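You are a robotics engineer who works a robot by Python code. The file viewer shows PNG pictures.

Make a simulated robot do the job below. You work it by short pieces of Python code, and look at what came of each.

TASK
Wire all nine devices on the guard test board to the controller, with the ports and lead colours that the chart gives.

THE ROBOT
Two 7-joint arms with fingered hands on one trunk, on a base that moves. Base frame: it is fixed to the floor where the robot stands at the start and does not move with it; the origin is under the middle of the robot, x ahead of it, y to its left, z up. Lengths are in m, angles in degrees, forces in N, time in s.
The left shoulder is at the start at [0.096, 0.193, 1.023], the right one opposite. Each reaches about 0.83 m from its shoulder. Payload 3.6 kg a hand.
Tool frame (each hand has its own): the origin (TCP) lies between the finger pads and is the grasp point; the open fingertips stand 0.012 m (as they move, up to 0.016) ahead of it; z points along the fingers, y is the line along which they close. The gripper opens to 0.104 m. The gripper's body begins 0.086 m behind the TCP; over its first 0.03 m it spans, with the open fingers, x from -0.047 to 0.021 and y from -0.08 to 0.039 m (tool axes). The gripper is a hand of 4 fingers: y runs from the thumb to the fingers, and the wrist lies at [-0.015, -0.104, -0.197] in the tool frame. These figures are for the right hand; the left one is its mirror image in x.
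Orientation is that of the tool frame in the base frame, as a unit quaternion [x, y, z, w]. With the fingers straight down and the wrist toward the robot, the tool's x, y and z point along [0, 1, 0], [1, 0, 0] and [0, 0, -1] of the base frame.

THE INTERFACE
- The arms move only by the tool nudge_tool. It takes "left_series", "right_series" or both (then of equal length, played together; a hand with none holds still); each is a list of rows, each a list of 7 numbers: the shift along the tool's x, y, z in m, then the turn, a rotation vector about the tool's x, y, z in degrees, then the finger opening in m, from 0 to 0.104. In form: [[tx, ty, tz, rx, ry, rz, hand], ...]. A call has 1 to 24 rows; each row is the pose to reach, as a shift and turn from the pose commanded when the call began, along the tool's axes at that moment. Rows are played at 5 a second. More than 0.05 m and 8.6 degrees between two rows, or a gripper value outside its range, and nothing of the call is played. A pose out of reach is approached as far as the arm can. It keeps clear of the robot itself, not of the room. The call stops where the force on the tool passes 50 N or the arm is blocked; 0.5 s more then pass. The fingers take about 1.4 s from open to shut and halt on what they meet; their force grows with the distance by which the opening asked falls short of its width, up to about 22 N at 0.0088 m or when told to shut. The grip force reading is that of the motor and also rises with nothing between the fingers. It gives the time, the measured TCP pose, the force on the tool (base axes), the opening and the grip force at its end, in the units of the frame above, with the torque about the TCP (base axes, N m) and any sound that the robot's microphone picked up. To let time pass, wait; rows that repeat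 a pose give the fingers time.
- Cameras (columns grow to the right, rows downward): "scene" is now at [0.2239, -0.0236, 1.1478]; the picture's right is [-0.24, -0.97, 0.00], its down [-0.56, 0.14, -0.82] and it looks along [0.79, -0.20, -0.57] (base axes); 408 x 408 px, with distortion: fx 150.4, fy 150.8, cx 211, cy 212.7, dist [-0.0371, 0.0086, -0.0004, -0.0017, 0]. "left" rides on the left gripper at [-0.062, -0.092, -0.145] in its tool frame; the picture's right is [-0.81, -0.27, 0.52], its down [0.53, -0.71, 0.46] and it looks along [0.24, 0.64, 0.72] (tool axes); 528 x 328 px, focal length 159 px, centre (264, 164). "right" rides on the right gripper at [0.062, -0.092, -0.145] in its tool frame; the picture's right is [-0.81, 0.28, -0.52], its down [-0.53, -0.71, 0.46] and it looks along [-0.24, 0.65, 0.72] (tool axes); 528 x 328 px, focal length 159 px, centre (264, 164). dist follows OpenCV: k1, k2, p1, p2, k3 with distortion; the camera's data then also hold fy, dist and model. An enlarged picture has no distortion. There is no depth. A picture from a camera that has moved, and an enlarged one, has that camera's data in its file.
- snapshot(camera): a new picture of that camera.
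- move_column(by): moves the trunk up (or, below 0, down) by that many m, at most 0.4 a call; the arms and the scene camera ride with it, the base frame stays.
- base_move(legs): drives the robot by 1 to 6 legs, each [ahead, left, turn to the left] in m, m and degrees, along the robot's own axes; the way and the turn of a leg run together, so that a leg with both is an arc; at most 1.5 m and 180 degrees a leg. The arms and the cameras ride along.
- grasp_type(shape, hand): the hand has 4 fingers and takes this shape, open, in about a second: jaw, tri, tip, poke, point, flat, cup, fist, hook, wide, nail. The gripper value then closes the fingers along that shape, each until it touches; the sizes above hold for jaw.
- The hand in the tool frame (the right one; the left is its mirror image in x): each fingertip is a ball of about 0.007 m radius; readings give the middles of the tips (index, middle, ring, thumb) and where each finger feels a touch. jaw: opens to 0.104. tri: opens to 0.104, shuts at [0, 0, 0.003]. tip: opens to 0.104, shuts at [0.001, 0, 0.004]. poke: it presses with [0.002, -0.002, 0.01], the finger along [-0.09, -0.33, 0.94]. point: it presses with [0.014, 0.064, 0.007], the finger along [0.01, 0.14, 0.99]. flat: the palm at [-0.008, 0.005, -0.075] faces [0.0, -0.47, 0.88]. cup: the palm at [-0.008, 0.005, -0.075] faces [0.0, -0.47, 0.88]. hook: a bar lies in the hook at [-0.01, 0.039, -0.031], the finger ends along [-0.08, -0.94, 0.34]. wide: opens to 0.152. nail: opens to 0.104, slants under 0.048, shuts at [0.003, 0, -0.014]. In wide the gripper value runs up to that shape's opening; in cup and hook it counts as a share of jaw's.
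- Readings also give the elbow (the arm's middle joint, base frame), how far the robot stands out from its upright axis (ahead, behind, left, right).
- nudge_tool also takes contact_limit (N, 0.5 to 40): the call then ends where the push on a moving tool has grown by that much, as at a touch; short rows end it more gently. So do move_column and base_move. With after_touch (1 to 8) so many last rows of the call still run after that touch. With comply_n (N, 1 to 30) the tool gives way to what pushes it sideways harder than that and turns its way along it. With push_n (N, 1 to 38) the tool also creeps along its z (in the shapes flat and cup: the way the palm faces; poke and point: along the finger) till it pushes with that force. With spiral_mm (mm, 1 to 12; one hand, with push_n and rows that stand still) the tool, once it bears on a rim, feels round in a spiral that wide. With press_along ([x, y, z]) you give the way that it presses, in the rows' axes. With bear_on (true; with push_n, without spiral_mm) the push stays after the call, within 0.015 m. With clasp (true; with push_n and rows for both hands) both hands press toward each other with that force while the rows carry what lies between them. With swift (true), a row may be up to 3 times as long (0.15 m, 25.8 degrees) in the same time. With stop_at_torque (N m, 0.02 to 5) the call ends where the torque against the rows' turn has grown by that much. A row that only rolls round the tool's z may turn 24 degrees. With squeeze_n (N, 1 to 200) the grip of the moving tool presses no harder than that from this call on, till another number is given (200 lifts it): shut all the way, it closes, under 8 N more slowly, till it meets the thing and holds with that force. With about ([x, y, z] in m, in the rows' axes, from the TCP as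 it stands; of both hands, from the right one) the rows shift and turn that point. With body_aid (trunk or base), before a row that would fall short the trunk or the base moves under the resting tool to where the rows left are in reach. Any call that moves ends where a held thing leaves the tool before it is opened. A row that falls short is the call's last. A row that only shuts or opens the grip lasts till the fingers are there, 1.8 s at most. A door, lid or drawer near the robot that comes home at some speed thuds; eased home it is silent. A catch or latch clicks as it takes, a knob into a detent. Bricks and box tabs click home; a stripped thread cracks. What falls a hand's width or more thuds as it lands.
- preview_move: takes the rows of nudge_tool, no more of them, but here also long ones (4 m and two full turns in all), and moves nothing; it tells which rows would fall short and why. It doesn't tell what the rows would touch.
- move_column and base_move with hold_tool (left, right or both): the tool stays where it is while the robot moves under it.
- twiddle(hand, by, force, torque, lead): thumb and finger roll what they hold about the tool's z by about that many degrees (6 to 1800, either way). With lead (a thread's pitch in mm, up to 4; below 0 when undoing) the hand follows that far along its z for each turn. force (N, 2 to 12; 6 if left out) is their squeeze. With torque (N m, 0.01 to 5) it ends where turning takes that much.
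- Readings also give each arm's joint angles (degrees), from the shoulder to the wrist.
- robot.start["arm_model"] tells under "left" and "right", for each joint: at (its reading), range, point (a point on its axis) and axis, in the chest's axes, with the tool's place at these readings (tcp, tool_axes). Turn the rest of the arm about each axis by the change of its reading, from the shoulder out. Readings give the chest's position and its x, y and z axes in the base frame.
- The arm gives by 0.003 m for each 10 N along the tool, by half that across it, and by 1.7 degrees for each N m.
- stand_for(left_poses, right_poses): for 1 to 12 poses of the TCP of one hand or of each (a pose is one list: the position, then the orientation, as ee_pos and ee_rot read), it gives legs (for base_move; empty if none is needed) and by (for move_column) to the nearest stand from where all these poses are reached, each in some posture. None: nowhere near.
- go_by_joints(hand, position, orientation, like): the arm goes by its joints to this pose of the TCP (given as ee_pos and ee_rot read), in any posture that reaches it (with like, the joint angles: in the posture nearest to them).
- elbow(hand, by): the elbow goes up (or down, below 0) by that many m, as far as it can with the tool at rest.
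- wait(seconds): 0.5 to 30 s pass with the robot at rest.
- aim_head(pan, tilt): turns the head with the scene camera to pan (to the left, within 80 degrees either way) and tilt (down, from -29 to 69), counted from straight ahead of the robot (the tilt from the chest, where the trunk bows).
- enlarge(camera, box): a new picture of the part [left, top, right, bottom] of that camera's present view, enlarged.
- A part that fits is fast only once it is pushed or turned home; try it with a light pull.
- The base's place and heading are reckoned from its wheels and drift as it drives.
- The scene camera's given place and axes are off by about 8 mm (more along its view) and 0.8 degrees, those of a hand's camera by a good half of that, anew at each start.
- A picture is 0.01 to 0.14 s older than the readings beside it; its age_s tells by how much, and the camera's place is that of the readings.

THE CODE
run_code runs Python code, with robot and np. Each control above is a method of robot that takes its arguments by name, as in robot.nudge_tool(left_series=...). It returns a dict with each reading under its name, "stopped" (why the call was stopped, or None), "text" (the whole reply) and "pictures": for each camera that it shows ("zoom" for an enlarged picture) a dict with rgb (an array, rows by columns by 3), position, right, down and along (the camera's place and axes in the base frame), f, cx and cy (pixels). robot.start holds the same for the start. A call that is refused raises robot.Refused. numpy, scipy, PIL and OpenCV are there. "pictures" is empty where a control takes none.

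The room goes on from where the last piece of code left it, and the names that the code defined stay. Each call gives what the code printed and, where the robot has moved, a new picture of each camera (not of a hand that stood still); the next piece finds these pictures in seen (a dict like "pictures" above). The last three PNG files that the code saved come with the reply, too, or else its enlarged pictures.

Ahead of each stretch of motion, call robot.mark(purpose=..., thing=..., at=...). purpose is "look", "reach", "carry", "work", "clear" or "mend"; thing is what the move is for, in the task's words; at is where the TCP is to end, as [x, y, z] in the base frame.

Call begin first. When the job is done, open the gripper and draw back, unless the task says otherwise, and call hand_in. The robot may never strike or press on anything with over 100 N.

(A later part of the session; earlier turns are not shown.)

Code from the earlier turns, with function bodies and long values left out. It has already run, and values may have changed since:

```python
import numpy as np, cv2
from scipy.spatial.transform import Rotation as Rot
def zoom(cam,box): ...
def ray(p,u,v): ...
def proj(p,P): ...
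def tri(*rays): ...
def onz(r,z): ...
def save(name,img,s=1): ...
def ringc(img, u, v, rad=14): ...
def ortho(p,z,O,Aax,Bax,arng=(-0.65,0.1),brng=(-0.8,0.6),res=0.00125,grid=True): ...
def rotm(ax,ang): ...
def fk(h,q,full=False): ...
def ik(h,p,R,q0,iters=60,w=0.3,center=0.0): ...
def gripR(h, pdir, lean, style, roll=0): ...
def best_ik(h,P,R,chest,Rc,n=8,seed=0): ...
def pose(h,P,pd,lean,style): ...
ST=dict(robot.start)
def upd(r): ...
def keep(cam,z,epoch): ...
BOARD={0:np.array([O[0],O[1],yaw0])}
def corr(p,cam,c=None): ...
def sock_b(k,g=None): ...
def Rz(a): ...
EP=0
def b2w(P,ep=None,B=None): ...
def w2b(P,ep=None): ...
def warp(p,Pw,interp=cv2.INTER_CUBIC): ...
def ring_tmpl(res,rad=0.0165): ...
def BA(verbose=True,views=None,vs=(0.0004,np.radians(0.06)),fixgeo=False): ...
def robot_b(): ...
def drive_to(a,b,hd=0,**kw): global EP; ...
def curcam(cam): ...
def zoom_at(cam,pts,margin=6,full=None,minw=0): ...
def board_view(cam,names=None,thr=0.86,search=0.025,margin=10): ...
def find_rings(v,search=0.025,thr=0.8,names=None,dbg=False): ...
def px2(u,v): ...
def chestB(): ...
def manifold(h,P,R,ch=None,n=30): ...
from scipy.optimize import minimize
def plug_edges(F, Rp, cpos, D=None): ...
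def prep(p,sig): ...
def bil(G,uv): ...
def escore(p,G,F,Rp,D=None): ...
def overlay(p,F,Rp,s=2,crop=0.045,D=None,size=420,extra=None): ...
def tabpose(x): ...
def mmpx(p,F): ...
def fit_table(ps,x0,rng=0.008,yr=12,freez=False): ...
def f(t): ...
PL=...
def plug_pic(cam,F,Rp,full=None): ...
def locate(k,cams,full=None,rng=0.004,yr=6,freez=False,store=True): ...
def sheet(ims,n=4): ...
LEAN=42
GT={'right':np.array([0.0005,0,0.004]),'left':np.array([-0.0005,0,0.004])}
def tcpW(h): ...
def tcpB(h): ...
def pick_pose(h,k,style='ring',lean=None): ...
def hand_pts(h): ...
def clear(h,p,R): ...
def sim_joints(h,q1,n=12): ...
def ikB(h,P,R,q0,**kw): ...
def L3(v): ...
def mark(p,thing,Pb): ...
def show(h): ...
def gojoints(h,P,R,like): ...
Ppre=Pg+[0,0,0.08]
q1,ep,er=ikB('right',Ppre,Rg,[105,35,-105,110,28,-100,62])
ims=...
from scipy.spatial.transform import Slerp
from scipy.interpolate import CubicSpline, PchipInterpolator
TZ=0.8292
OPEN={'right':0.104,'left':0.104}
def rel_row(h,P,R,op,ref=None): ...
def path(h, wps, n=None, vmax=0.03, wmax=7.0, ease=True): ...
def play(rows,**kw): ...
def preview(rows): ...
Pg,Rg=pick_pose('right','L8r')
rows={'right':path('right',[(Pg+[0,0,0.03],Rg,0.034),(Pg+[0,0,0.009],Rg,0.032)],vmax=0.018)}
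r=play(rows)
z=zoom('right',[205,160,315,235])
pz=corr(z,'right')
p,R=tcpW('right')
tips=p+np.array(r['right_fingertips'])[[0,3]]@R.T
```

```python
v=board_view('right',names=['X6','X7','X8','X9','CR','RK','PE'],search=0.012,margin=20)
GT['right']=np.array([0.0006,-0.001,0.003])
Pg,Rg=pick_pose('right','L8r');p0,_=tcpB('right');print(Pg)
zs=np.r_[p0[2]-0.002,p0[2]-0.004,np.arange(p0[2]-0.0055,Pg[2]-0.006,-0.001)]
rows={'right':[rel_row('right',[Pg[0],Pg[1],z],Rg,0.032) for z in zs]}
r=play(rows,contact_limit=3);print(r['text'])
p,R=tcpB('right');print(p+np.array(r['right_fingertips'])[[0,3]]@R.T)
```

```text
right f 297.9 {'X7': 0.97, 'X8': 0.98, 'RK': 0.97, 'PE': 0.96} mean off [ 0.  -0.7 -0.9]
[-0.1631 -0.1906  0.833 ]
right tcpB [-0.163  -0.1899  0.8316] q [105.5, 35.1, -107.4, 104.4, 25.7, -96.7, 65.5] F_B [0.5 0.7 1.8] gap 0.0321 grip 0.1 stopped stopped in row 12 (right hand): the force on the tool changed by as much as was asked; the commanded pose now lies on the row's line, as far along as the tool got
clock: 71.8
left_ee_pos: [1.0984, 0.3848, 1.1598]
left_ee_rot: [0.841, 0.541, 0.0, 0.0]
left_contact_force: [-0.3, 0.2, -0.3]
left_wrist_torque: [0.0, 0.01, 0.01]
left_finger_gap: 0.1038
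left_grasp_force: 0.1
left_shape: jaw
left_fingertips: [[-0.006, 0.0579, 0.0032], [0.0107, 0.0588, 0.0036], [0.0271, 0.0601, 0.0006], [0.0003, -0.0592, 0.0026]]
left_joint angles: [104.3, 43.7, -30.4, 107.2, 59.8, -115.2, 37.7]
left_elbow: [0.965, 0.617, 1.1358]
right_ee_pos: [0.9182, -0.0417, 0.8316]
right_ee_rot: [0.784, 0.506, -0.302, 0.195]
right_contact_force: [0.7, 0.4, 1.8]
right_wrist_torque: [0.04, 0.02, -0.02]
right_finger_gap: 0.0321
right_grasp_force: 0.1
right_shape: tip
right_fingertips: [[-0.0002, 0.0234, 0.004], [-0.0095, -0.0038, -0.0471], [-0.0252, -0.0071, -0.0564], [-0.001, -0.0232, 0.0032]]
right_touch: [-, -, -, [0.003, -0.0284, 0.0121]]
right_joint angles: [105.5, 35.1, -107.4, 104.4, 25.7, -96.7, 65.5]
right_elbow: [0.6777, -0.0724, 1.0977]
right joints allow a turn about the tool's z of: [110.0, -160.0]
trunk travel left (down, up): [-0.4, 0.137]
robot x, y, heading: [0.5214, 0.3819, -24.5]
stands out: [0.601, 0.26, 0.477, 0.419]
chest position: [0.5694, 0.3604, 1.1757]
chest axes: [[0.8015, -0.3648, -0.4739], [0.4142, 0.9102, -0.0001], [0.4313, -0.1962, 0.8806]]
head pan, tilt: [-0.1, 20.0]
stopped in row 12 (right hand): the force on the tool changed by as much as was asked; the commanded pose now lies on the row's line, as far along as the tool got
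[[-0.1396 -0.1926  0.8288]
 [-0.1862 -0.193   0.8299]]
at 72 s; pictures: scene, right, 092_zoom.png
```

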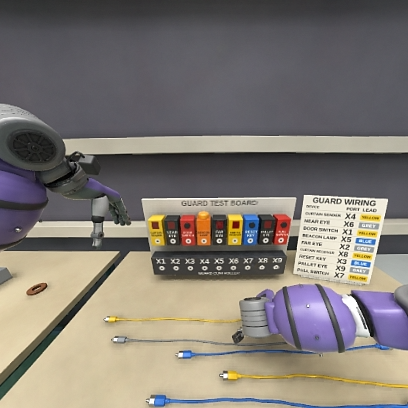

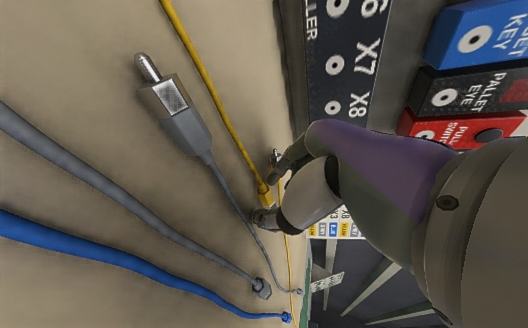

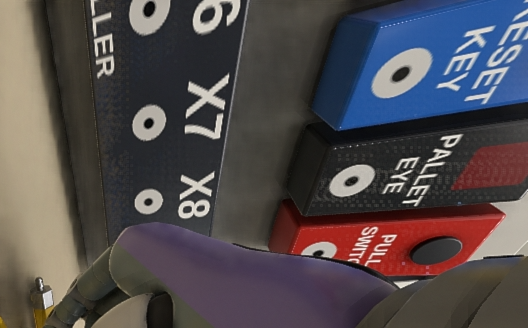

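```python
p0,R0=tcpB('right');P=p0+[-0.001,0,0.001]
r=play({'right':[rel_row('right',P,R0,0.022),rel_row('right',P,R0,0.0),rel_row('right',P,R0,0.0)]});print(r['right_fingertips'],r.get('right_touch'))
def hand_pic(h):
    box=[218,160,306,215] if h=='right' else [222,160,310,215]
    box=[212,168,312,230] if h=='right' else [216,168,316,230]
    return corr(zoom(h,box),h)
pz=hand_pic('right')
p,R=tcpW('right');tips=p+np.array(r['right_fingertips'])[[0,3]]@R.T
save('a.png',overlay(pz,*tabpose(PL['L8r']),size=700,extra=tips))
```

```text
right tcpB [-0.1641 -0.1887  0.8332] q [105.6, 35.2, -107.2, 104.8, 25.7, -97.0, 65.5] F_B [-0.2  0.2  3.8] gap 0.0126 grip 21.8 stopped None
[[0.0011, 0.0127, 0.0032], [-0.009, -0.0038, -0.0535], [-0.0256, -0.0071, -0.0619], [0.0004, -0.0108, 0.0017]] [[0.0018, 0.0085, 0.0045], None, None, [0.0012, -0.0069, 0.0036]]
at 74 s; pictures: scene, right, a.png
```

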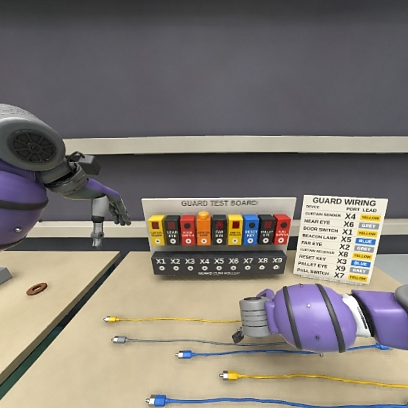

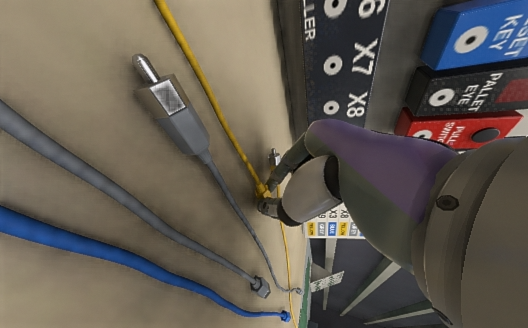

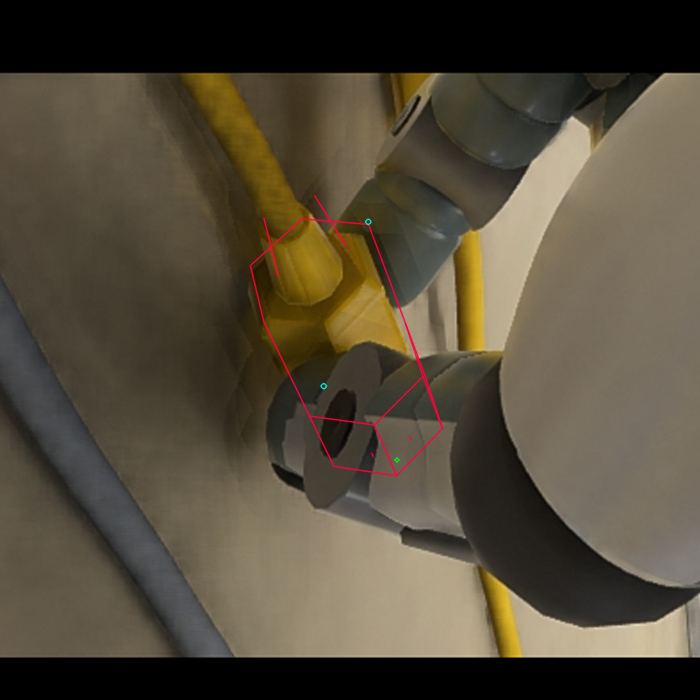

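```python
HELD={}
def set_held_from_table(h,k):
    p,R=tcpB(h);a,b,y=PL[k];F=R.T@(np.array([a,b,TZ])-p);Rp=R.T@Rz(np.radians(y))
    t=ST.get(h+'_touch')
    if t and t[0] is not None and t[3] is not None:
        m=(np.array(t[0])+np.array(t[3]))/2;F=F+Rp[:,1]*((m-F)@Rp[:,1])
        print('touch mid in plug frame',Rp.T@(m-F),'line',Rp.T@(np.array(t[0])-np.array(t[3])))
    HELD[h]=(F,Rp);print('held',F,Rp[:,0])
def ins_pose(h,k,gap,roll=0,off=(0,0,0)):
    # TCP pose that puts the plug's front face 'gap' before socket k, pin square to the board
    F,Rp=HELD[h];R=gripR(h,[1,0,0],LEAN,'ring',roll);u=R@Rp[:,0]
    ax=np.cross(u,[1,0,0]);R=Rot.from_rotvec(ax/max(1e-9,np.linalg.norm(ax))*np.arcsin(min(1,np.linalg.norm(ax)))).as_matrix()@R
    return sock_b(k)+np.array([-gap,0,0])+off-R@F,R
set_held_from_table('right','L8r')
p0,R0=tcpB('right');P1,R1=ins_pose('right','X1',0.03)
def slerp(Ra,Rb,t): return Slerp([0,1],Rot.from_matrix([Ra,Rb]))(t).as_matrix()
wps=[(p0+[0,0.005,0.04],R0,0),([-0.15,-0.10,0.925],slerp(R0,R1,0.3),0),([-0.125,0.10,0.925],slerp(R0,R1,0.8),0),(P1+[-0.025,-0.02,0.008],R1,0),(P1,R1,0)]
rows={'right':path('right',wps)};print(len(rows['right']),preview(rows))
mark('carry','yellow lead to port X1',ins_pose('right','X1',0)[0])
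```

```text
touch mid in plug frame [-0.0248 -0.     -0.    ] line [ 0.0002  0.0154 -0.001 ]
held [-0.0169  0.0009  0.0207] [-0.741   0.0036  0.6715]
19 every row is in reach
right fingertips at the last pose, as now bent (base frame): [[1.198, 0.314, 0.896], [1.164, 0.312, 0.945], [1.169, 0.307, 0.962], [1.189, 0.293, 0.898]]
at 74 s; pictures: scene
```

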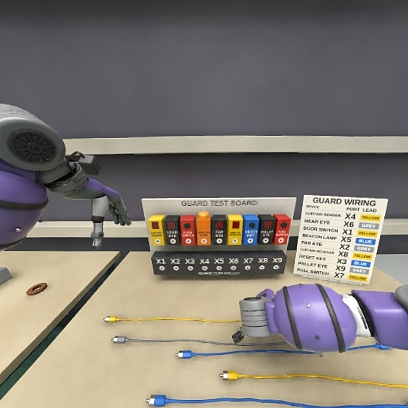

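```python
r=play(rows);print(r['right_fingertips'],r.get('right_touch'),r['chest position'])
def held_world(h,H=None):
    p,R=tcpW(h);F,Rp=H or HELD[h];return p+R@F,R@Rp
pz=hand_pic('right');F,Rp=held_world('right')
ims=[overlay(pz,F,Rp,size=500,crop=0.035)]
for c in ('scene','left'):
    q=plug_pic(c,F,Rp)
    if q is not None: ims.append(overlay(q,F,Rp,size=500,crop=0.06,extra=[b2w(sock_b('X1'))]))
save('a.png',np.hstack(ims))
```

```text
right tcpB [-0.1278  0.0834  0.9237] q [118.1, 20.5, -104.8, 105.5, 30.2, -56.7, 26.6] F_B [ 0.  -0.3 -0.3] gap 0.0 grip 4.4 stopped stopped in row 14 (right hand): the held thing left the tool; the commanded pose is now the measured one
[[0.0012, 0.0073, 0.0053], [-0.0095, -0.0042, -0.0471], [-0.026, -0.0071, -0.0561], [-0.0007, -0.0061, 0.0029]] None [0.5683, 0.3598, 1.1728]
at 77 s; pictures: scene, right, a.png
```

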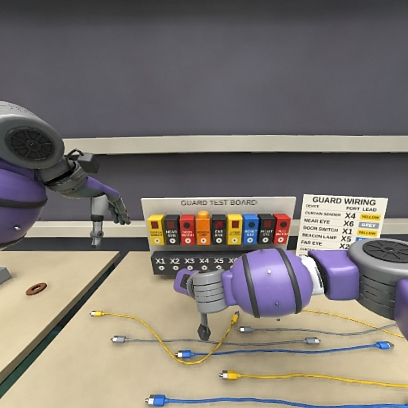

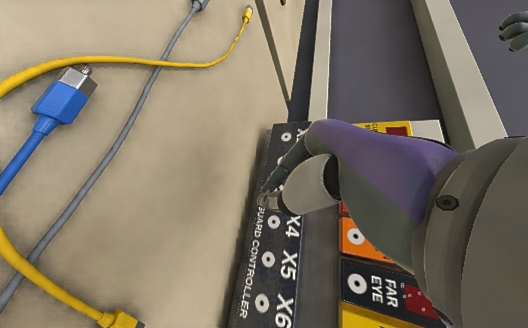

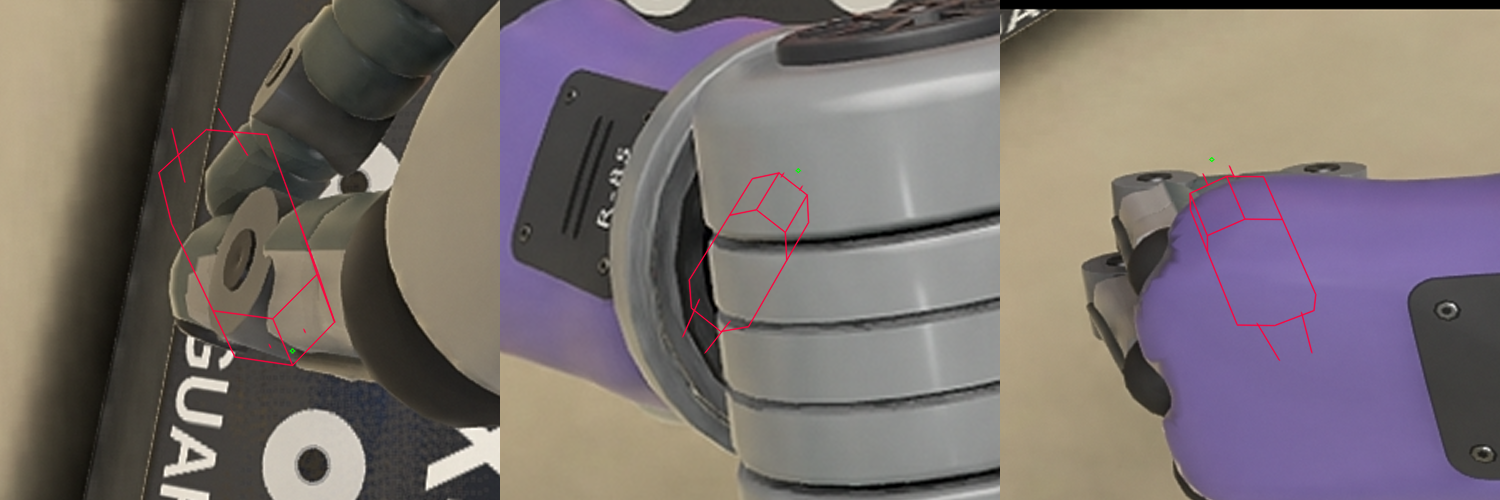

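```python
print(r['text'])
def topview(cams=('scene',),box=None,arng=(-0.47,0.0),brng=(-0.8,0.45),res=0.001):
    ims=[]
    for c in cams:
        p=curcam(c) if box is None else zoom(c,box)
        ims.append(ortho(corr(p,c),TZ,b2w([0,0,0]),*Rz(BOARD[EP][2]).T[:2],arng=arng,brng=brng,res=res))
    return np.vstack(ims)
save('a.png',topview(('scene',),box=[80,230,280,408],brng=(-0.3,0.55),res=0.0008))
save('b.png',zoom('scene',[190,290,258,358])['rgb'],2)
```

```text
clock: 76.8
left_ee_pos: [1.0965, 0.3834, 1.1602]
left_ee_rot: [0.841, 0.541, 0.0, 0.0]
left_contact_force: [0.0, -1.2, -0.2]
left_wrist_torque: [0.03, 0.02, -0.02]
left_finger_gap: 0.1038
left_grasp_force: 0.1
left_shape: jaw
left_fingertips: [[-0.006, 0.0579, 0.0032], [0.0107, 0.0588, 0.0036], [0.0271, 0.0601, 0.0006], [0.0003, -0.0592, 0.0026]]
left_joint angles: [104.9, 43.6, -30.3, 107.0, 59.9, -115.5, 37.6]
left_elbow: [0.9628, 0.6169, 1.1334]
right_ee_pos: [1.0646, 0.1918, 0.9237]
right_ee_rot: [0.365, 0.86, -0.142, 0.328]
right_contact_force: [-0.1, -0.3, -0.3]
right_wrist_torque: [-0.02, -0.01, -0.04]
right_finger_gap: 0.0
right_grasp_force: 4.4
right_shape: tip
right_fingertips: [[0.0012, 0.0073, 0.0053], [-0.0095, -0.0042, -0.0471], [-0.026, -0.0071, -0.0561], [-0.0007, -0.0061, 0.0029]]
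right_joint angles: [118.1, 20.5, -104.8, 105.5, 30.2, -56.7, 26.6]
right_elbow: [0.7461, -0.0258, 1.1561]
right joints allow a turn about the tool's z of: [140.0, -130.0]
trunk travel left (down, up): [-0.399, 0.137]
robot x, y, heading: [0.5213, 0.3818, -24.5]
stands out: [0.601, 0.26, 0.475, 0.338]
chest position: [0.5683, 0.3598, 1.1728]
chest axes: [[0.8004, -0.3638, -0.4764], [0.4143, 0.9102, 0.001], [0.4332, -0.1981, 0.8792]]
head pan, tilt: [-0.1, 20.0]
heard: thud
stopped in row 14 (right hand): the held thing left the tool; the commanded pose is now the measured one
at 77 s; pictures: a.png, b.png
```

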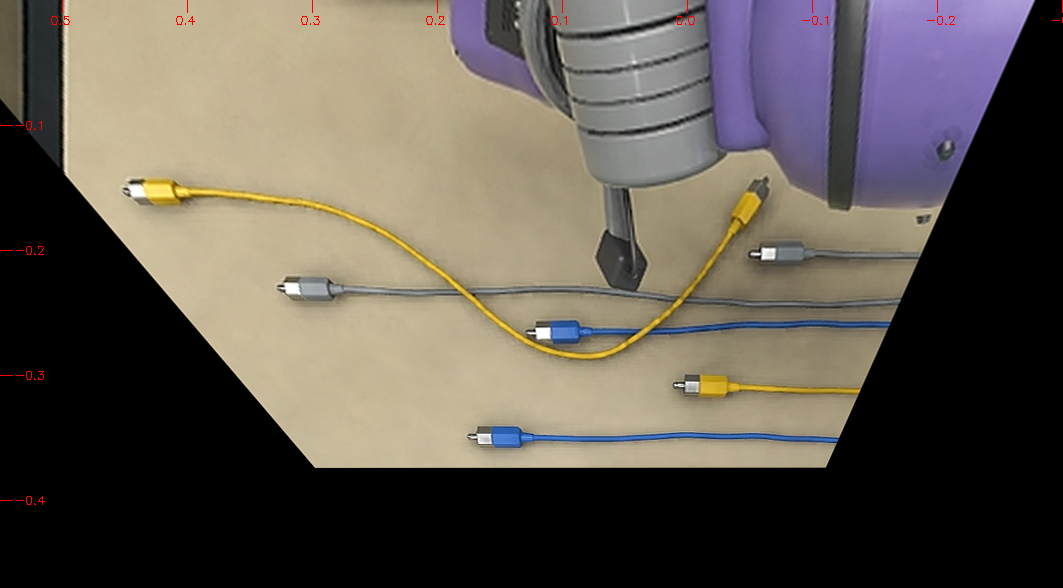

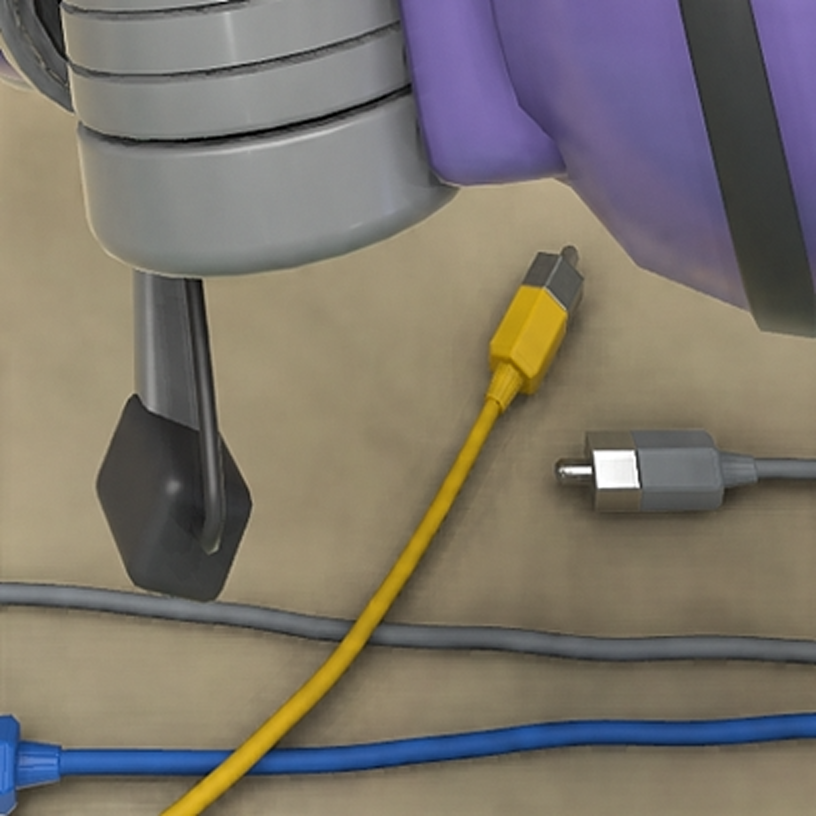

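```python
def tabpose(x):
    R=Rz(BOARD[EP][2]+np.radians(x[2]))
    if len(x)>4: R=R@rotm([1,0,0],np.radians(x[4]))
    if len(x)>5: R=R@rotm([0,1,0],np.radians(x[5]))
    return b2w([x[0],x[1],x[3] if len(x)>3 else TZ]),R
PL['L8r']=[-0.150,-0.059,-31];PL['L8l']=[-0.152,0.443,88]
ims=[]
for k,cs in (('L8r',['scene','right']),('L8l',['scene','right'])):
    ps=[plug_pic(c,*tabpose(PL[k])) for c in cs];ps=[p for p in ps if p is not None]
    x,s=fit_table(ps,PL[k],rng=0.006,freez=True);F=tabpose(x)[0];G2=[prep(p,max(0.8,0.6*mmpx(p,F))) for p in ps]
    res=[]
    for roll in range(-30,30,10):
        y=np.r_[x,roll];st=np.array([1e-3,1e-3,2,1e-3,5])
        o=minimize(lambda t:-sum(escore(p,G,*tabpose(y+t*st)) for p,G in zip(ps,G2)),np.zeros(5),method='Nelder-Mead',options=dict(initial_simplex=np.r_[np.zeros((1,5)),np.eye(5)*0.7]));res.append((o.fun,y+o.x*st))
    res.sort(key=lambda t:t[0]);print(k,[(round(a,2),b) for a,b in res[:3]])
    ims+=[overlay(p,*tabpose(res[0][1]),size=350,crop=0.035) for p in ps];PL[k]=list(res[0][1][:3])
save('a.png',sheet(ims))
save('b.png',zoom('right',[240,140,340,230])['rgb'],2)
fl=curcam('left');z=zoom_at('left',[tcpW('right')[0]],minw=130,full=fl);save('c.png',z['rgb'],2)
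```

```text
L8r [(np.float64(-0.88), array([ -0.1464,  -0.0597, -33.7224,   0.8237,  -1.4835])), (np.float64(-0.88), array([ -0.1468,  -0.0596, -33.9497,   0.8241,  -1.2736])), (np.float64(-0.88), array([ -0.1461,  -0.0599, -33.6094,   0.8232,  -1.5782]))]
L8l [(np.float64(-1.1), array([-0.151 ,  0.4443, 90.016 ,  0.8255,  2.9267])), (np.float64(-1.1), array([-0.151 ,  0.4443, 90.0165,  0.8255,  2.926 ])), (np.float64(-1.1), array([-0.151 ,  0.4443, 90.0165,  0.8255,  2.9241]))]
at 77 s; pictures: a.png, b.png, c.png
```

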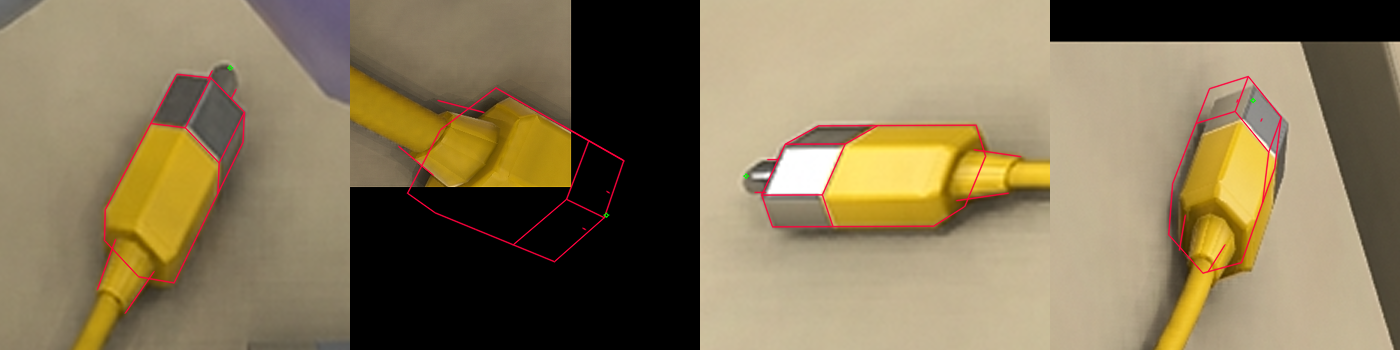

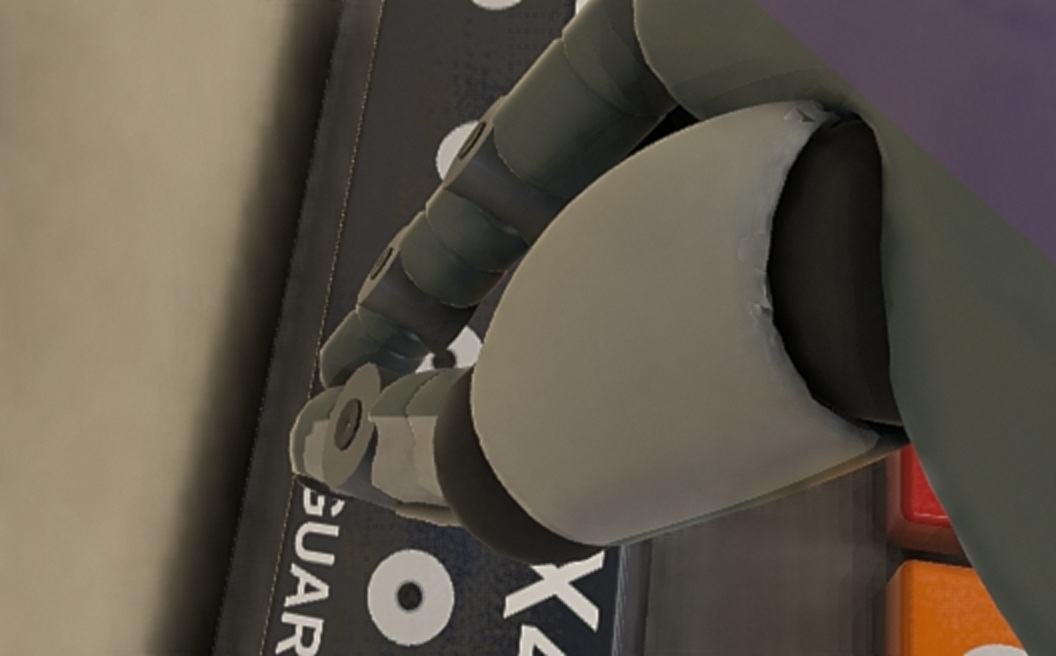

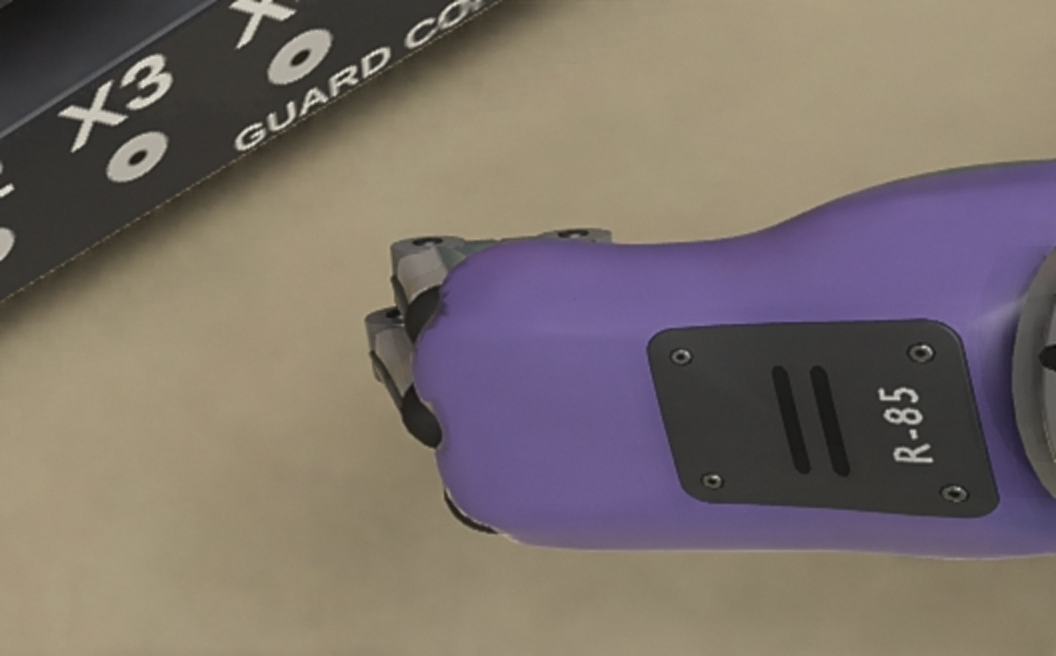

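```python
board_view('right',search=0.012,margin=20);board_view('left',search=0.012);board_view('scene',search=0.012);BA()
mark('mend','fallen plug of the yellow lead',[-0.165,-0.047,0.833])
r=upd(robot.grasp_type(shape='tri',hand='right'));OPEN['right']=0.104;show('right');print(r['right_fingertips'])
def toolgrid(p,h,pts,col=(0,255,255)):
    P,R=tcpW(h);im=cv2.resize(p['rgb'],None,fx=2,fy=2,interpolation=cv2.INTER_CUBIC)
    for t in pts:
        u=proj(p,P+R@np.array(t))[0]*2+.5;cv2.circle(im,(int(u[0]),int(u[1])),3,col,1)
    return im
zl=corr(zoom_at('left',[tcpW('right')[0]],minw=130),'left');save('a.png',toolgrid(zl,'right',r['right_fingertips']))
zr=corr(zoom('right',[220,100,380,270]),'right');save('b.png',toolgrid(zr,'right',r['right_fingertips']))
```

```text
right f 247.0 {'BL': 0.94, 'FE': 0.97, 'X1': 0.98, 'X4': 0.98, 'X5': 0.97, 'X6': 0.97} mean off [ 0.  -0.3 -0.7]
left f 289.6 {'CS': 0.98, 'NE': 0.99, 'DS': 0.99, 'BL': 0.98, 'FE': 0.98, 'CR': 0.98, 'RK': 0.98, 'X1': 0.98, 'X2': 0.98, 'X3': 0.98, 'X4': 0.98, 'X5': 0.97, 'X6': 0.97, 'X7': 0.97, 'X8': 0.97, 'X9': 0.96} mean off [0.  0.8 1.8]
scene f 413.3 {'CS': 0.97, 'NE': 0.94, 'DS': 0.96, 'BL': 0.97, 'FE': 0.94, 'CR': 0.97, 'RK': 0.95, 'PE': 0.94, 'PS': 0.96, 'X1': 0.96, 'X2': 0.96, 'X3': 0.91, 'X4': 0.94} mean off [ 0.   0.2 -0.1]
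scene [ 2.6 -5.  -3. ] [-0.27 -0.08  0.56] sd [0.9 1.2 0.8] [0.08 0.1  0.06]
left [-0.8 -0.5  1.1] [ 0.22 -0.24  0.61] sd [1.  0.8 1. ] [0.09 0.06 0.09]
right [-3.8 -0.3  4.8] [-0.21 -0.   -0.49] sd [0.9 0.6 0.6] [0.08 0.07 0.08]
{'pitch': 0.0599, 'row': 0.1298, 'z': 0.8957, 'dup': -0.0001, 'bup': -0.0} sd [0.1  0.23 0.89 0.16 0.08]
board 0 [1.1534 0.0641] -24.95 sd [1.6 1.6]
board 1 [1.1476 0.0621] -24.88 sd [0.9 0.6]
  left 1 16 rms px 0.05 [-0.1  0.1  0.2] [-0.01 -0.05  0.05]
  right 1 15 rms px 0.09 [-0.2  0.2 -0.1] [ 0.   -0.01 -0.01]
  right 1 4 rms px 0.13 [-0.2  0.   0.4] [-0.03 -0.01 -0.03]
  scene 1 18 rms px 0.02 [-0. -0.  0.] [ 0.01 -0.    0.  ]
  right 1 4 rms px 0.07 [ 0.1 -0.3 -0. ] [ 0.02  0.01 -0.02]
  right 1 6 rms px 0.09 [ 0.3 -0.  -0.3] [-0.    0.05  0.02]
  left 1 16 rms px 0.05 [ 0.3  0.2 -0.1] [-0.04  0.02  0.02]
  scene 1 13 rms px 0.02 [ 0.1 -0.   0. ] [0.   0.01 0.  ]
right tcpB [-0.1306  0.0842  0.9239] q [118.1, 20.5, -104.9, 105.4, 30.3, -56.8, 26.7] F_B [-0.7  0.1 -1. ] gap 0.0926 grip 0.1 stopped None
[[0.0068, 0.0549, 0.0041], [-0.0091, 0.0519, 0.0035], [-0.026, -0.0071, -0.0561], [-0.0006, -0.0565, 0.0017]]
at 78 s; pictures: scene, right, a.png, b.png
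```

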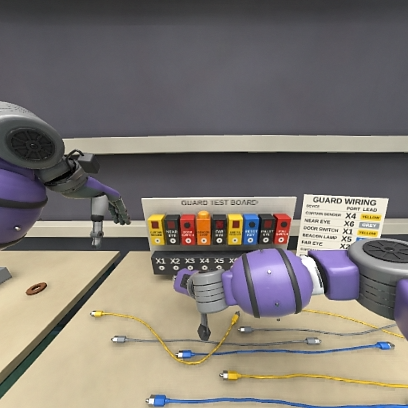

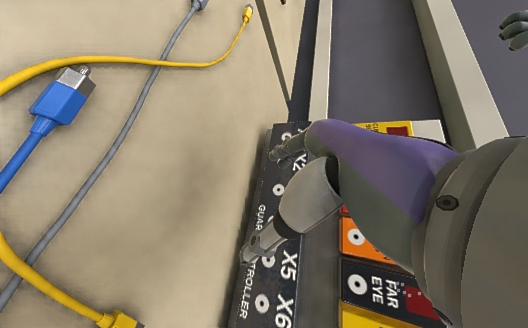

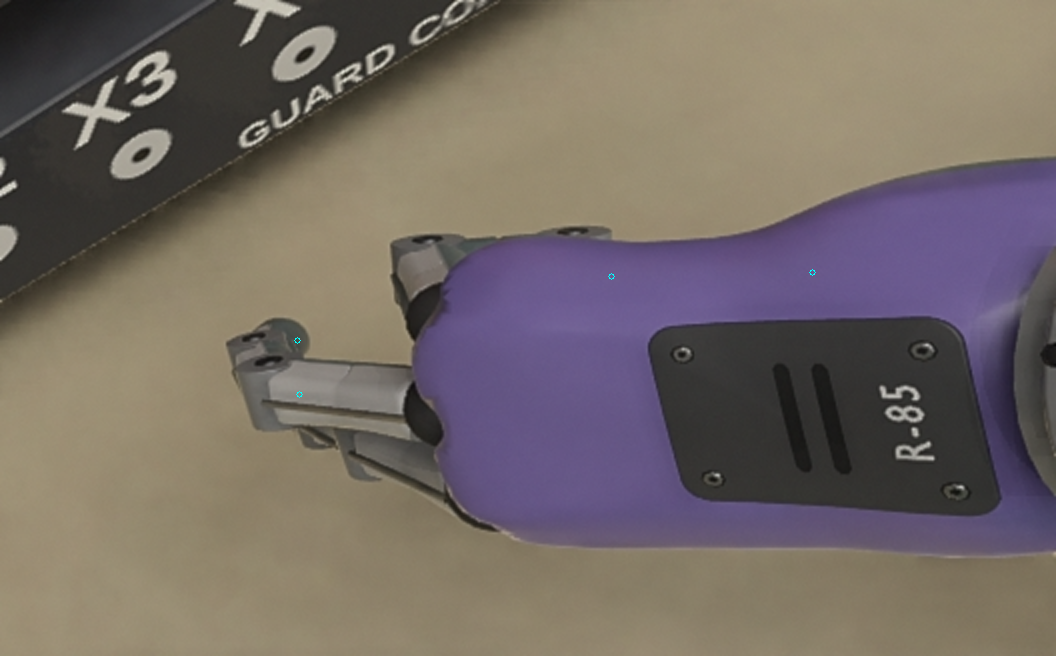

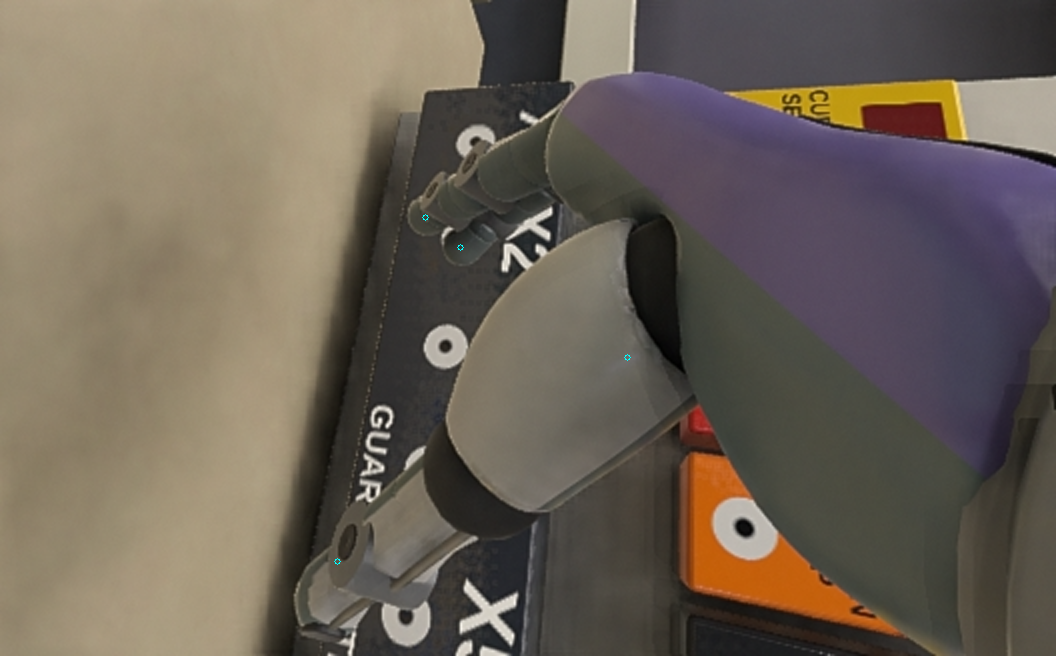

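```python
P,R=tcpW('right')
def tray(p,u,v):
    o,d=ray(p,*px2(u,v));return R.T@(o-P),R.T@d
for nm,uv in [('ring PIP',(428,240)),('ring DIP',(572,232)),('mid PIP',(268,361)),('mid DIP',(253,338)),('palm corner',(510,237)),('wrist edge',(1030,157))]:
    o,d=tray(zl,*uv);print(nm,[np.round(o+d*(x-o[0])/d[0],4) for x in ((-0.034,-0.038,-0.042,-0.047) if 'mid' not in nm else (-0.014,-0.017,-0.02,-0.023))])
for nm,uv in [('idx PIP',(470,162)),('idx DIP',(433,189)),('thumb IP',(346,545))]:
    o,d=tray(zr,*uv);print(nm,[np.round(o+d*(x-o[0])/d[0],4) for x in (0.008,0.012,0.015,0.018)])
```

```text
ring PIP [array([-0.034 ,  0.0186, -0.0173]), array([-0.038 ,  0.0206, -0.0343]), array([-0.042 ,  0.0226, -0.0512]), array([-0.047 ,  0.0251, -0.0725])]
ring DIP [array([-0.034 , -0.0053, -0.0413]), array([-0.038 , -0.0022, -0.0572]), array([-0.042 ,  0.0008, -0.0731]), array([-0.047 ,  0.0046, -0.093 ])]
mid PIP [array([-0.014 ,  0.0605, -0.0271]), array([-0.017 ,  0.0606, -0.0373]), array([-0.02  ,  0.0607, -0.0475]), array([-0.023 ,  0.0608, -0.0576])]
mid DIP [array([-0.014 ,  0.0623, -0.002 ]), array([-0.017 ,  0.0623, -0.0128]), array([-0.02  ,  0.0624, -0.0237]), array([-0.023 ,  0.0624, -0.0345])]
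palm corner [array([-0.034 ,  0.0047, -0.0331]), array([-0.038 ,  0.0073, -0.0494]), array([-0.042 ,  0.0099, -0.0657]), array([-0.047 ,  0.0132, -0.086 ])]
wrist edge [array([-0.034 , -0.0715, -0.061 ]), array([-0.038 , -0.0655, -0.0761]), array([-0.042 , -0.0595, -0.0911]), array([-0.047 , -0.052 , -0.1099])]
idx PIP [array([ 0.008 ,  0.0635, -0.0194]), array([ 0.012 ,  0.0522, -0.0281]), array([ 0.015 ,  0.0437, -0.0346]), array([ 0.018 ,  0.0352, -0.0411])]
idx DIP [array([0.008 , 0.0683, 0.0036]), array([ 0.012 ,  0.0566, -0.0067]), array([ 0.015 ,  0.0479, -0.0145]), array([ 0.018 ,  0.0391, -0.0223])]
thumb IP [array([ 0.008 , -0.0583, -0.0185]), array([ 0.012 , -0.0607, -0.0272]), array([ 0.015 , -0.0626, -0.0338]), array([ 0.018 , -0.0644, -0.0403])]
at 78 s; pictures: none, as the robot has not moved
```

```python
LEAN=28;GU=0.0225;TZ=0.8288
GT['right']=np.array([-0.001,0,0.0035]);GT['left']=np.array([0.001,0,0.0035]);GUP=0.002
ims,x=locate('L8r',['scene'],rng=0.004)
Pg,Rg=pick_pose('right','L8r');print(Pg)
p0,R0=tcpB('right')
rows={'right':path('right',[(Pg+[0,0.02,0.06],Rg,0.05),(Pg+[0,0,0.03],Rg,0.034),(Pg+[0,0,0.016],Rg,0.032)],vmax=0.025)}
print(len(rows['right']),preview(rows))
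r=play(rows);print(r['right_fingertips'])
ims,x=locate('L8r',['right'],rng=0.002,yr=0,store=False)
def tipsW(h):
    p,R=tcpW(h);return p+np.array(ST[h+'_fingertips'])[[0,1,3]]@R.T
save('a.png',overlay(hand_pic('right'),*tabpose(x),size=700,extra=tipsW('right')))
```

```text
L8r [ -0.1511  -0.0588 -33.5859] score 0.56 moved [-4.7  0.9]
[-0.172  -0.045   0.8334]
9 every row is in reach
right fingertips at the last pose, as now bent (base frame): [[1.021, 0.128, 0.843], [1.029, 0.115, 0.85], [0.965, 0.092, 0.91], [0.923, 0.06, 0.848]]
right tcpB [-0.171  -0.0464  0.8509] q [110.4, 41.8, -106.7, 115.4, 29.1, -52.1, 33.4] F_B [-0.5  0.4  0.5] gap 0.0311 grip 0.0 stopped None
[[0.0082, 0.0206, 0.0047], [-0.0087, 0.0225, 0.0028], [-0.026, -0.0071, -0.0561], [0.0002, -0.0185, 0.0012]]
L8r [ -0.1509  -0.0589 -33.3252] score 0.52 moved [ 0.2 -0.1]
at 80 s; pictures: scene, right, a.png
```

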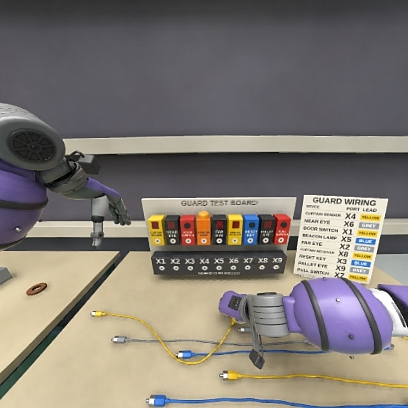

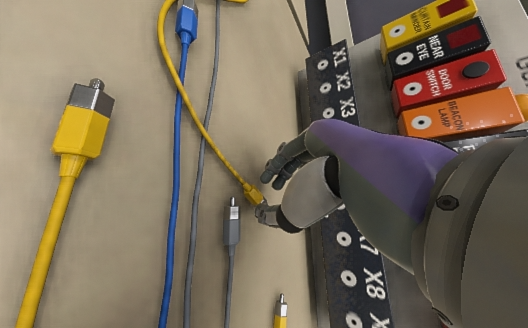

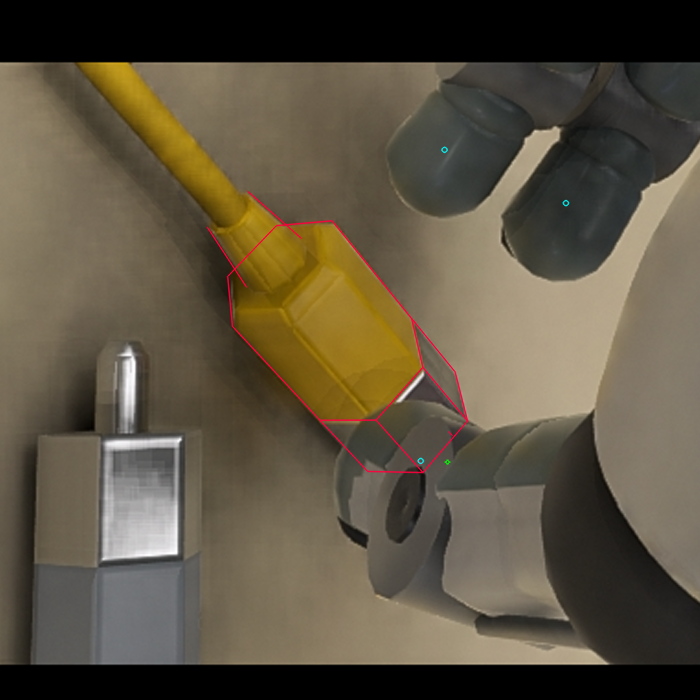

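```python
GT['right']=np.array([-0.0005,0.001,0.0035])
Pg,Rg=pick_pose('right','L8r');p0,_=tcpB('right');print(Pg)
zs=np.r_[np.linspace(p0[2],Pg[2]+0.005,4)[1:],np.arange(Pg[2]+0.0035,Pg[2]-0.005,-0.001)]
r=play({'right':[rel_row('right',[Pg[0],Pg[1],z],Rg,0.032) for z in zs]},contact_limit=3);print(r['right_fingertips'],r.get('right_touch'))
p0,R0=tcpB('right');print(p0+np.array(r['right_fingertips'])[[0,1,3]]@R0.T)
```

```text
[-0.1721 -0.046   0.8337]
right tcpB [-0.1729 -0.0448  0.8362] q [108.1, 41.5, -106.5, 114.6, 26.5, -51.4, 34.4] F_B [0.5 0.1 1. ] gap 0.0319 grip 0.0 stopped stopped in row 7 (right hand): the force on the tool changed by as much as was asked; the commanded pose now lies on the row's line, as far along as the tool got
[[0.0088, 0.0232, 0.004], [-0.0087, 0.0235, 0.003], [-0.0255, -0.0071, -0.0553], [0.0001, -0.0241, 0.003]] [[0.0132, 0.0232, 0.0125], None, None, None]
[[-0.165  -0.0221  0.8287]
 [-0.1524 -0.0302  0.8377]
 [-0.1851 -0.0656  0.8334]]
at 82 s; pictures: scene, right
```

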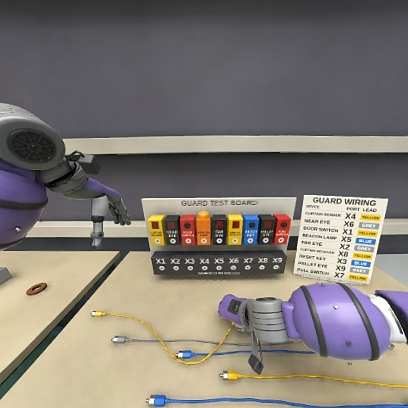

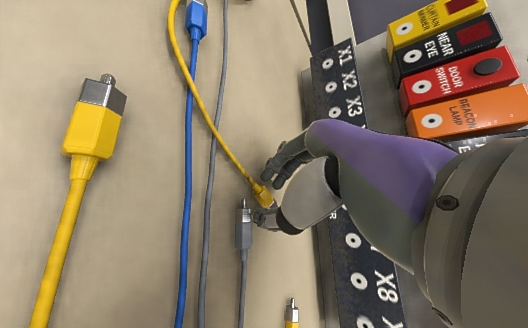

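```python
def touches(h,k=None):
    p,R=tcpB(h);t=ST.get(h+'_touch') or [None]*4;ft=np.array(ST[h+'_fingertips'])
    if k is not None:
        a,b,y=PL[k];F=R.T@(np.array([a,b,TZ])-p);Rp=R.T@Rz(np.radians(y))
    else: F,Rp=HELD[h]
    for i,n in enumerate(['index','middle','ring','thumb']):
        if i==2 and t[i] is None: continue
        print('  ',n,'tip(u,v,w)',np.round(Rp.T@(ft[i]-F)*1e3,1),'touch',None if t[i] is None else np.round(Rp.T@(np.array(t[i])-F)*1e3,1),'tool',ft[i],t[i])
def upd(r):
    for h in ('left','right'): ST.pop(h+'_touch',None)
    for k,v in r.items():
        if k not in('pictures','text','arm_model'): ST[k]=v
    for l in r.get('text','').split('\n'):
        if l.startswith('heard'): print('>>>',l)
    return r
z0=[0,0,0,0,0,0]
r=play({'right':[z0+[0.0],z0+[0.0]]},squeeze_n=8);touches('right','L8r')
save('a.png',overlay(hand_pic('right'),*tabpose(PL['L8r']),size=700,extra=tipsW('right')))
```

```text
right tcpB [-0.1729 -0.0438  0.8367] q [108.2, 41.5, -106.5, 114.6, 26.6, -51.5, 34.4] F_B [ 0.4 -0.1  3.5] gap 0.0074 grip 5.5 stopped None
   index tip(u,v,w) [-32.9  10.9  -0.2] touch [-31.8   5.7  -3.3] tool [0.0095 0.0104 0.0042] [0.0099, 0.0052, 0.0074]
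   middle tip(u,v,w) [-17.3   7.3   8.8] touch [-17.2   4.7   3.3] tool [-0.0085  0.0069  0.0035] [-0.006, 0.0042, 0.0084]
   thumb tip(u,v,w) [-24.6 -13.2   6.3] touch [-24.2  -8.2   2.1] tool [-0.0009 -0.0136  0.0022] [0.0007, -0.0087, 0.0062]
at 84 s; pictures: scene, right, a.png
```

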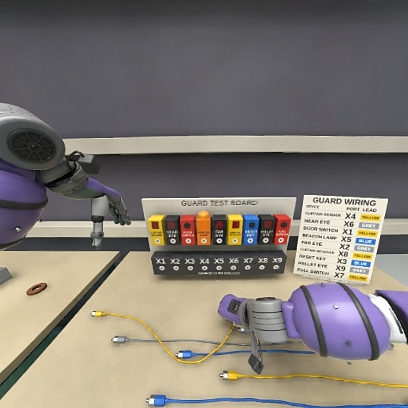

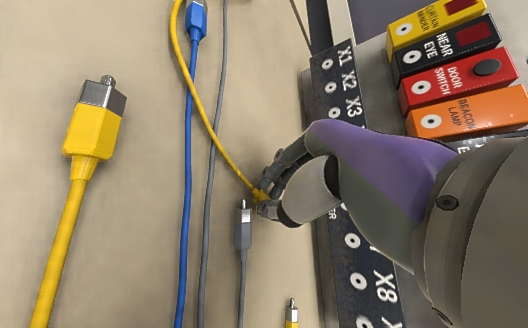

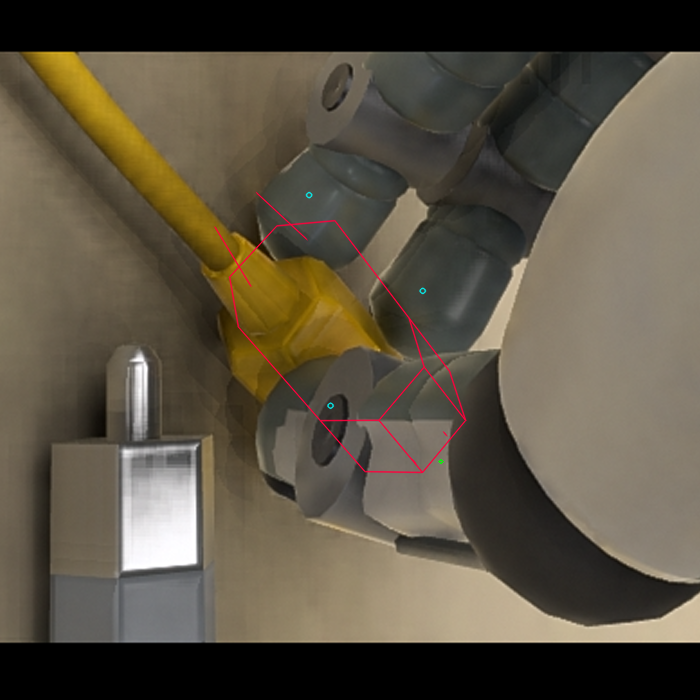

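```python
TZ=0.8282
p,R=tcpB('right');a,b,y=PL['L8r'];HELD['right']=(R.T@(np.array([a,b,TZ])-p),R.T@Rz(np.radians(y)))
r=play({'right':[rel_row('right',p+[0,0,0.006],R,0),rel_row('right',p+[0,0,0.012],R,0)]});touches('right')
ims=[overlay(hand_pic('right'),*held_world('right'),size=500,crop=0.03)]
for i in range(2):
    r=upd(robot.wait(seconds=1.5));show('right');touches('right')
ims.append(overlay(hand_pic('right'),*held_world('right'),size=500,crop=0.03))
save('a.png',np.hstack(ims))
```

```text
right tcpB [-0.1735 -0.0446  0.8476] q [109.3, 42.0, -106.0, 115.7, 28.2, -52.2, 33.7] F_B [0.8 0.  0.8] gap 0.0001 grip 4.2 stopped stopped in row 2 (right hand): the held thing left the tool; the commanded pose is now the measured one
   index tip(u,v,w) [-32.3   4.6   1.4] touch [-32.4   0.3  -2. ] tool [0.0085 0.0041 0.0036] [0.0102, -0.0002, 0.0065]
   middle tip(u,v,w) [-16.2   4.8   9.4] touch None tool [-0.0095  0.0044  0.0041] None
   thumb tip(u,v,w) [-25.4  -7.4   5.3] touch None tool [ 0.0006 -0.0079  0.0033] None
right tcpB [-0.1737 -0.0446  0.8474] q [109.3, 42.0, -106.0, 115.7, 28.2, -52.2, 33.7] F_B [ 0.2 -0.2  0.3] gap 0.0001 grip 5.3 stopped None
   index tip(u,v,w) [-32.6   3.4   0.8] touch None tool [0.009  0.0029 0.004 ] None
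   middle tip(u,v,w) [-16.7   3.2   8.4] touch None tool [-0.0086  0.0028  0.0047] None
   thumb tip(u,v,w) [-26.1  -6.    6.5] touch None tool [ 0.0006 -0.0064  0.0019] None
right tcpB [-0.1736 -0.0447  0.8474] q [109.3, 42.0, -106.0, 115.7, 28.2, -52.2, 33.7] F_B [0.7 0.6 1. ] gap 0.0001 grip 4.9 stopped None
   index tip(u,v,w) [-32.6   3.4   0.8] touch None tool [0.009  0.0029 0.004 ] None
   middle tip(u,v,w) [-16.7   3.2   8.4] touch None tool [-0.0086  0.0028  0.0047] None
   thumb tip(u,v,w) [-26.1  -6.    6.5] touch None tool [ 0.0006 -0.0064  0.0019] None
at 88 s; pictures: scene, right, a.png
```

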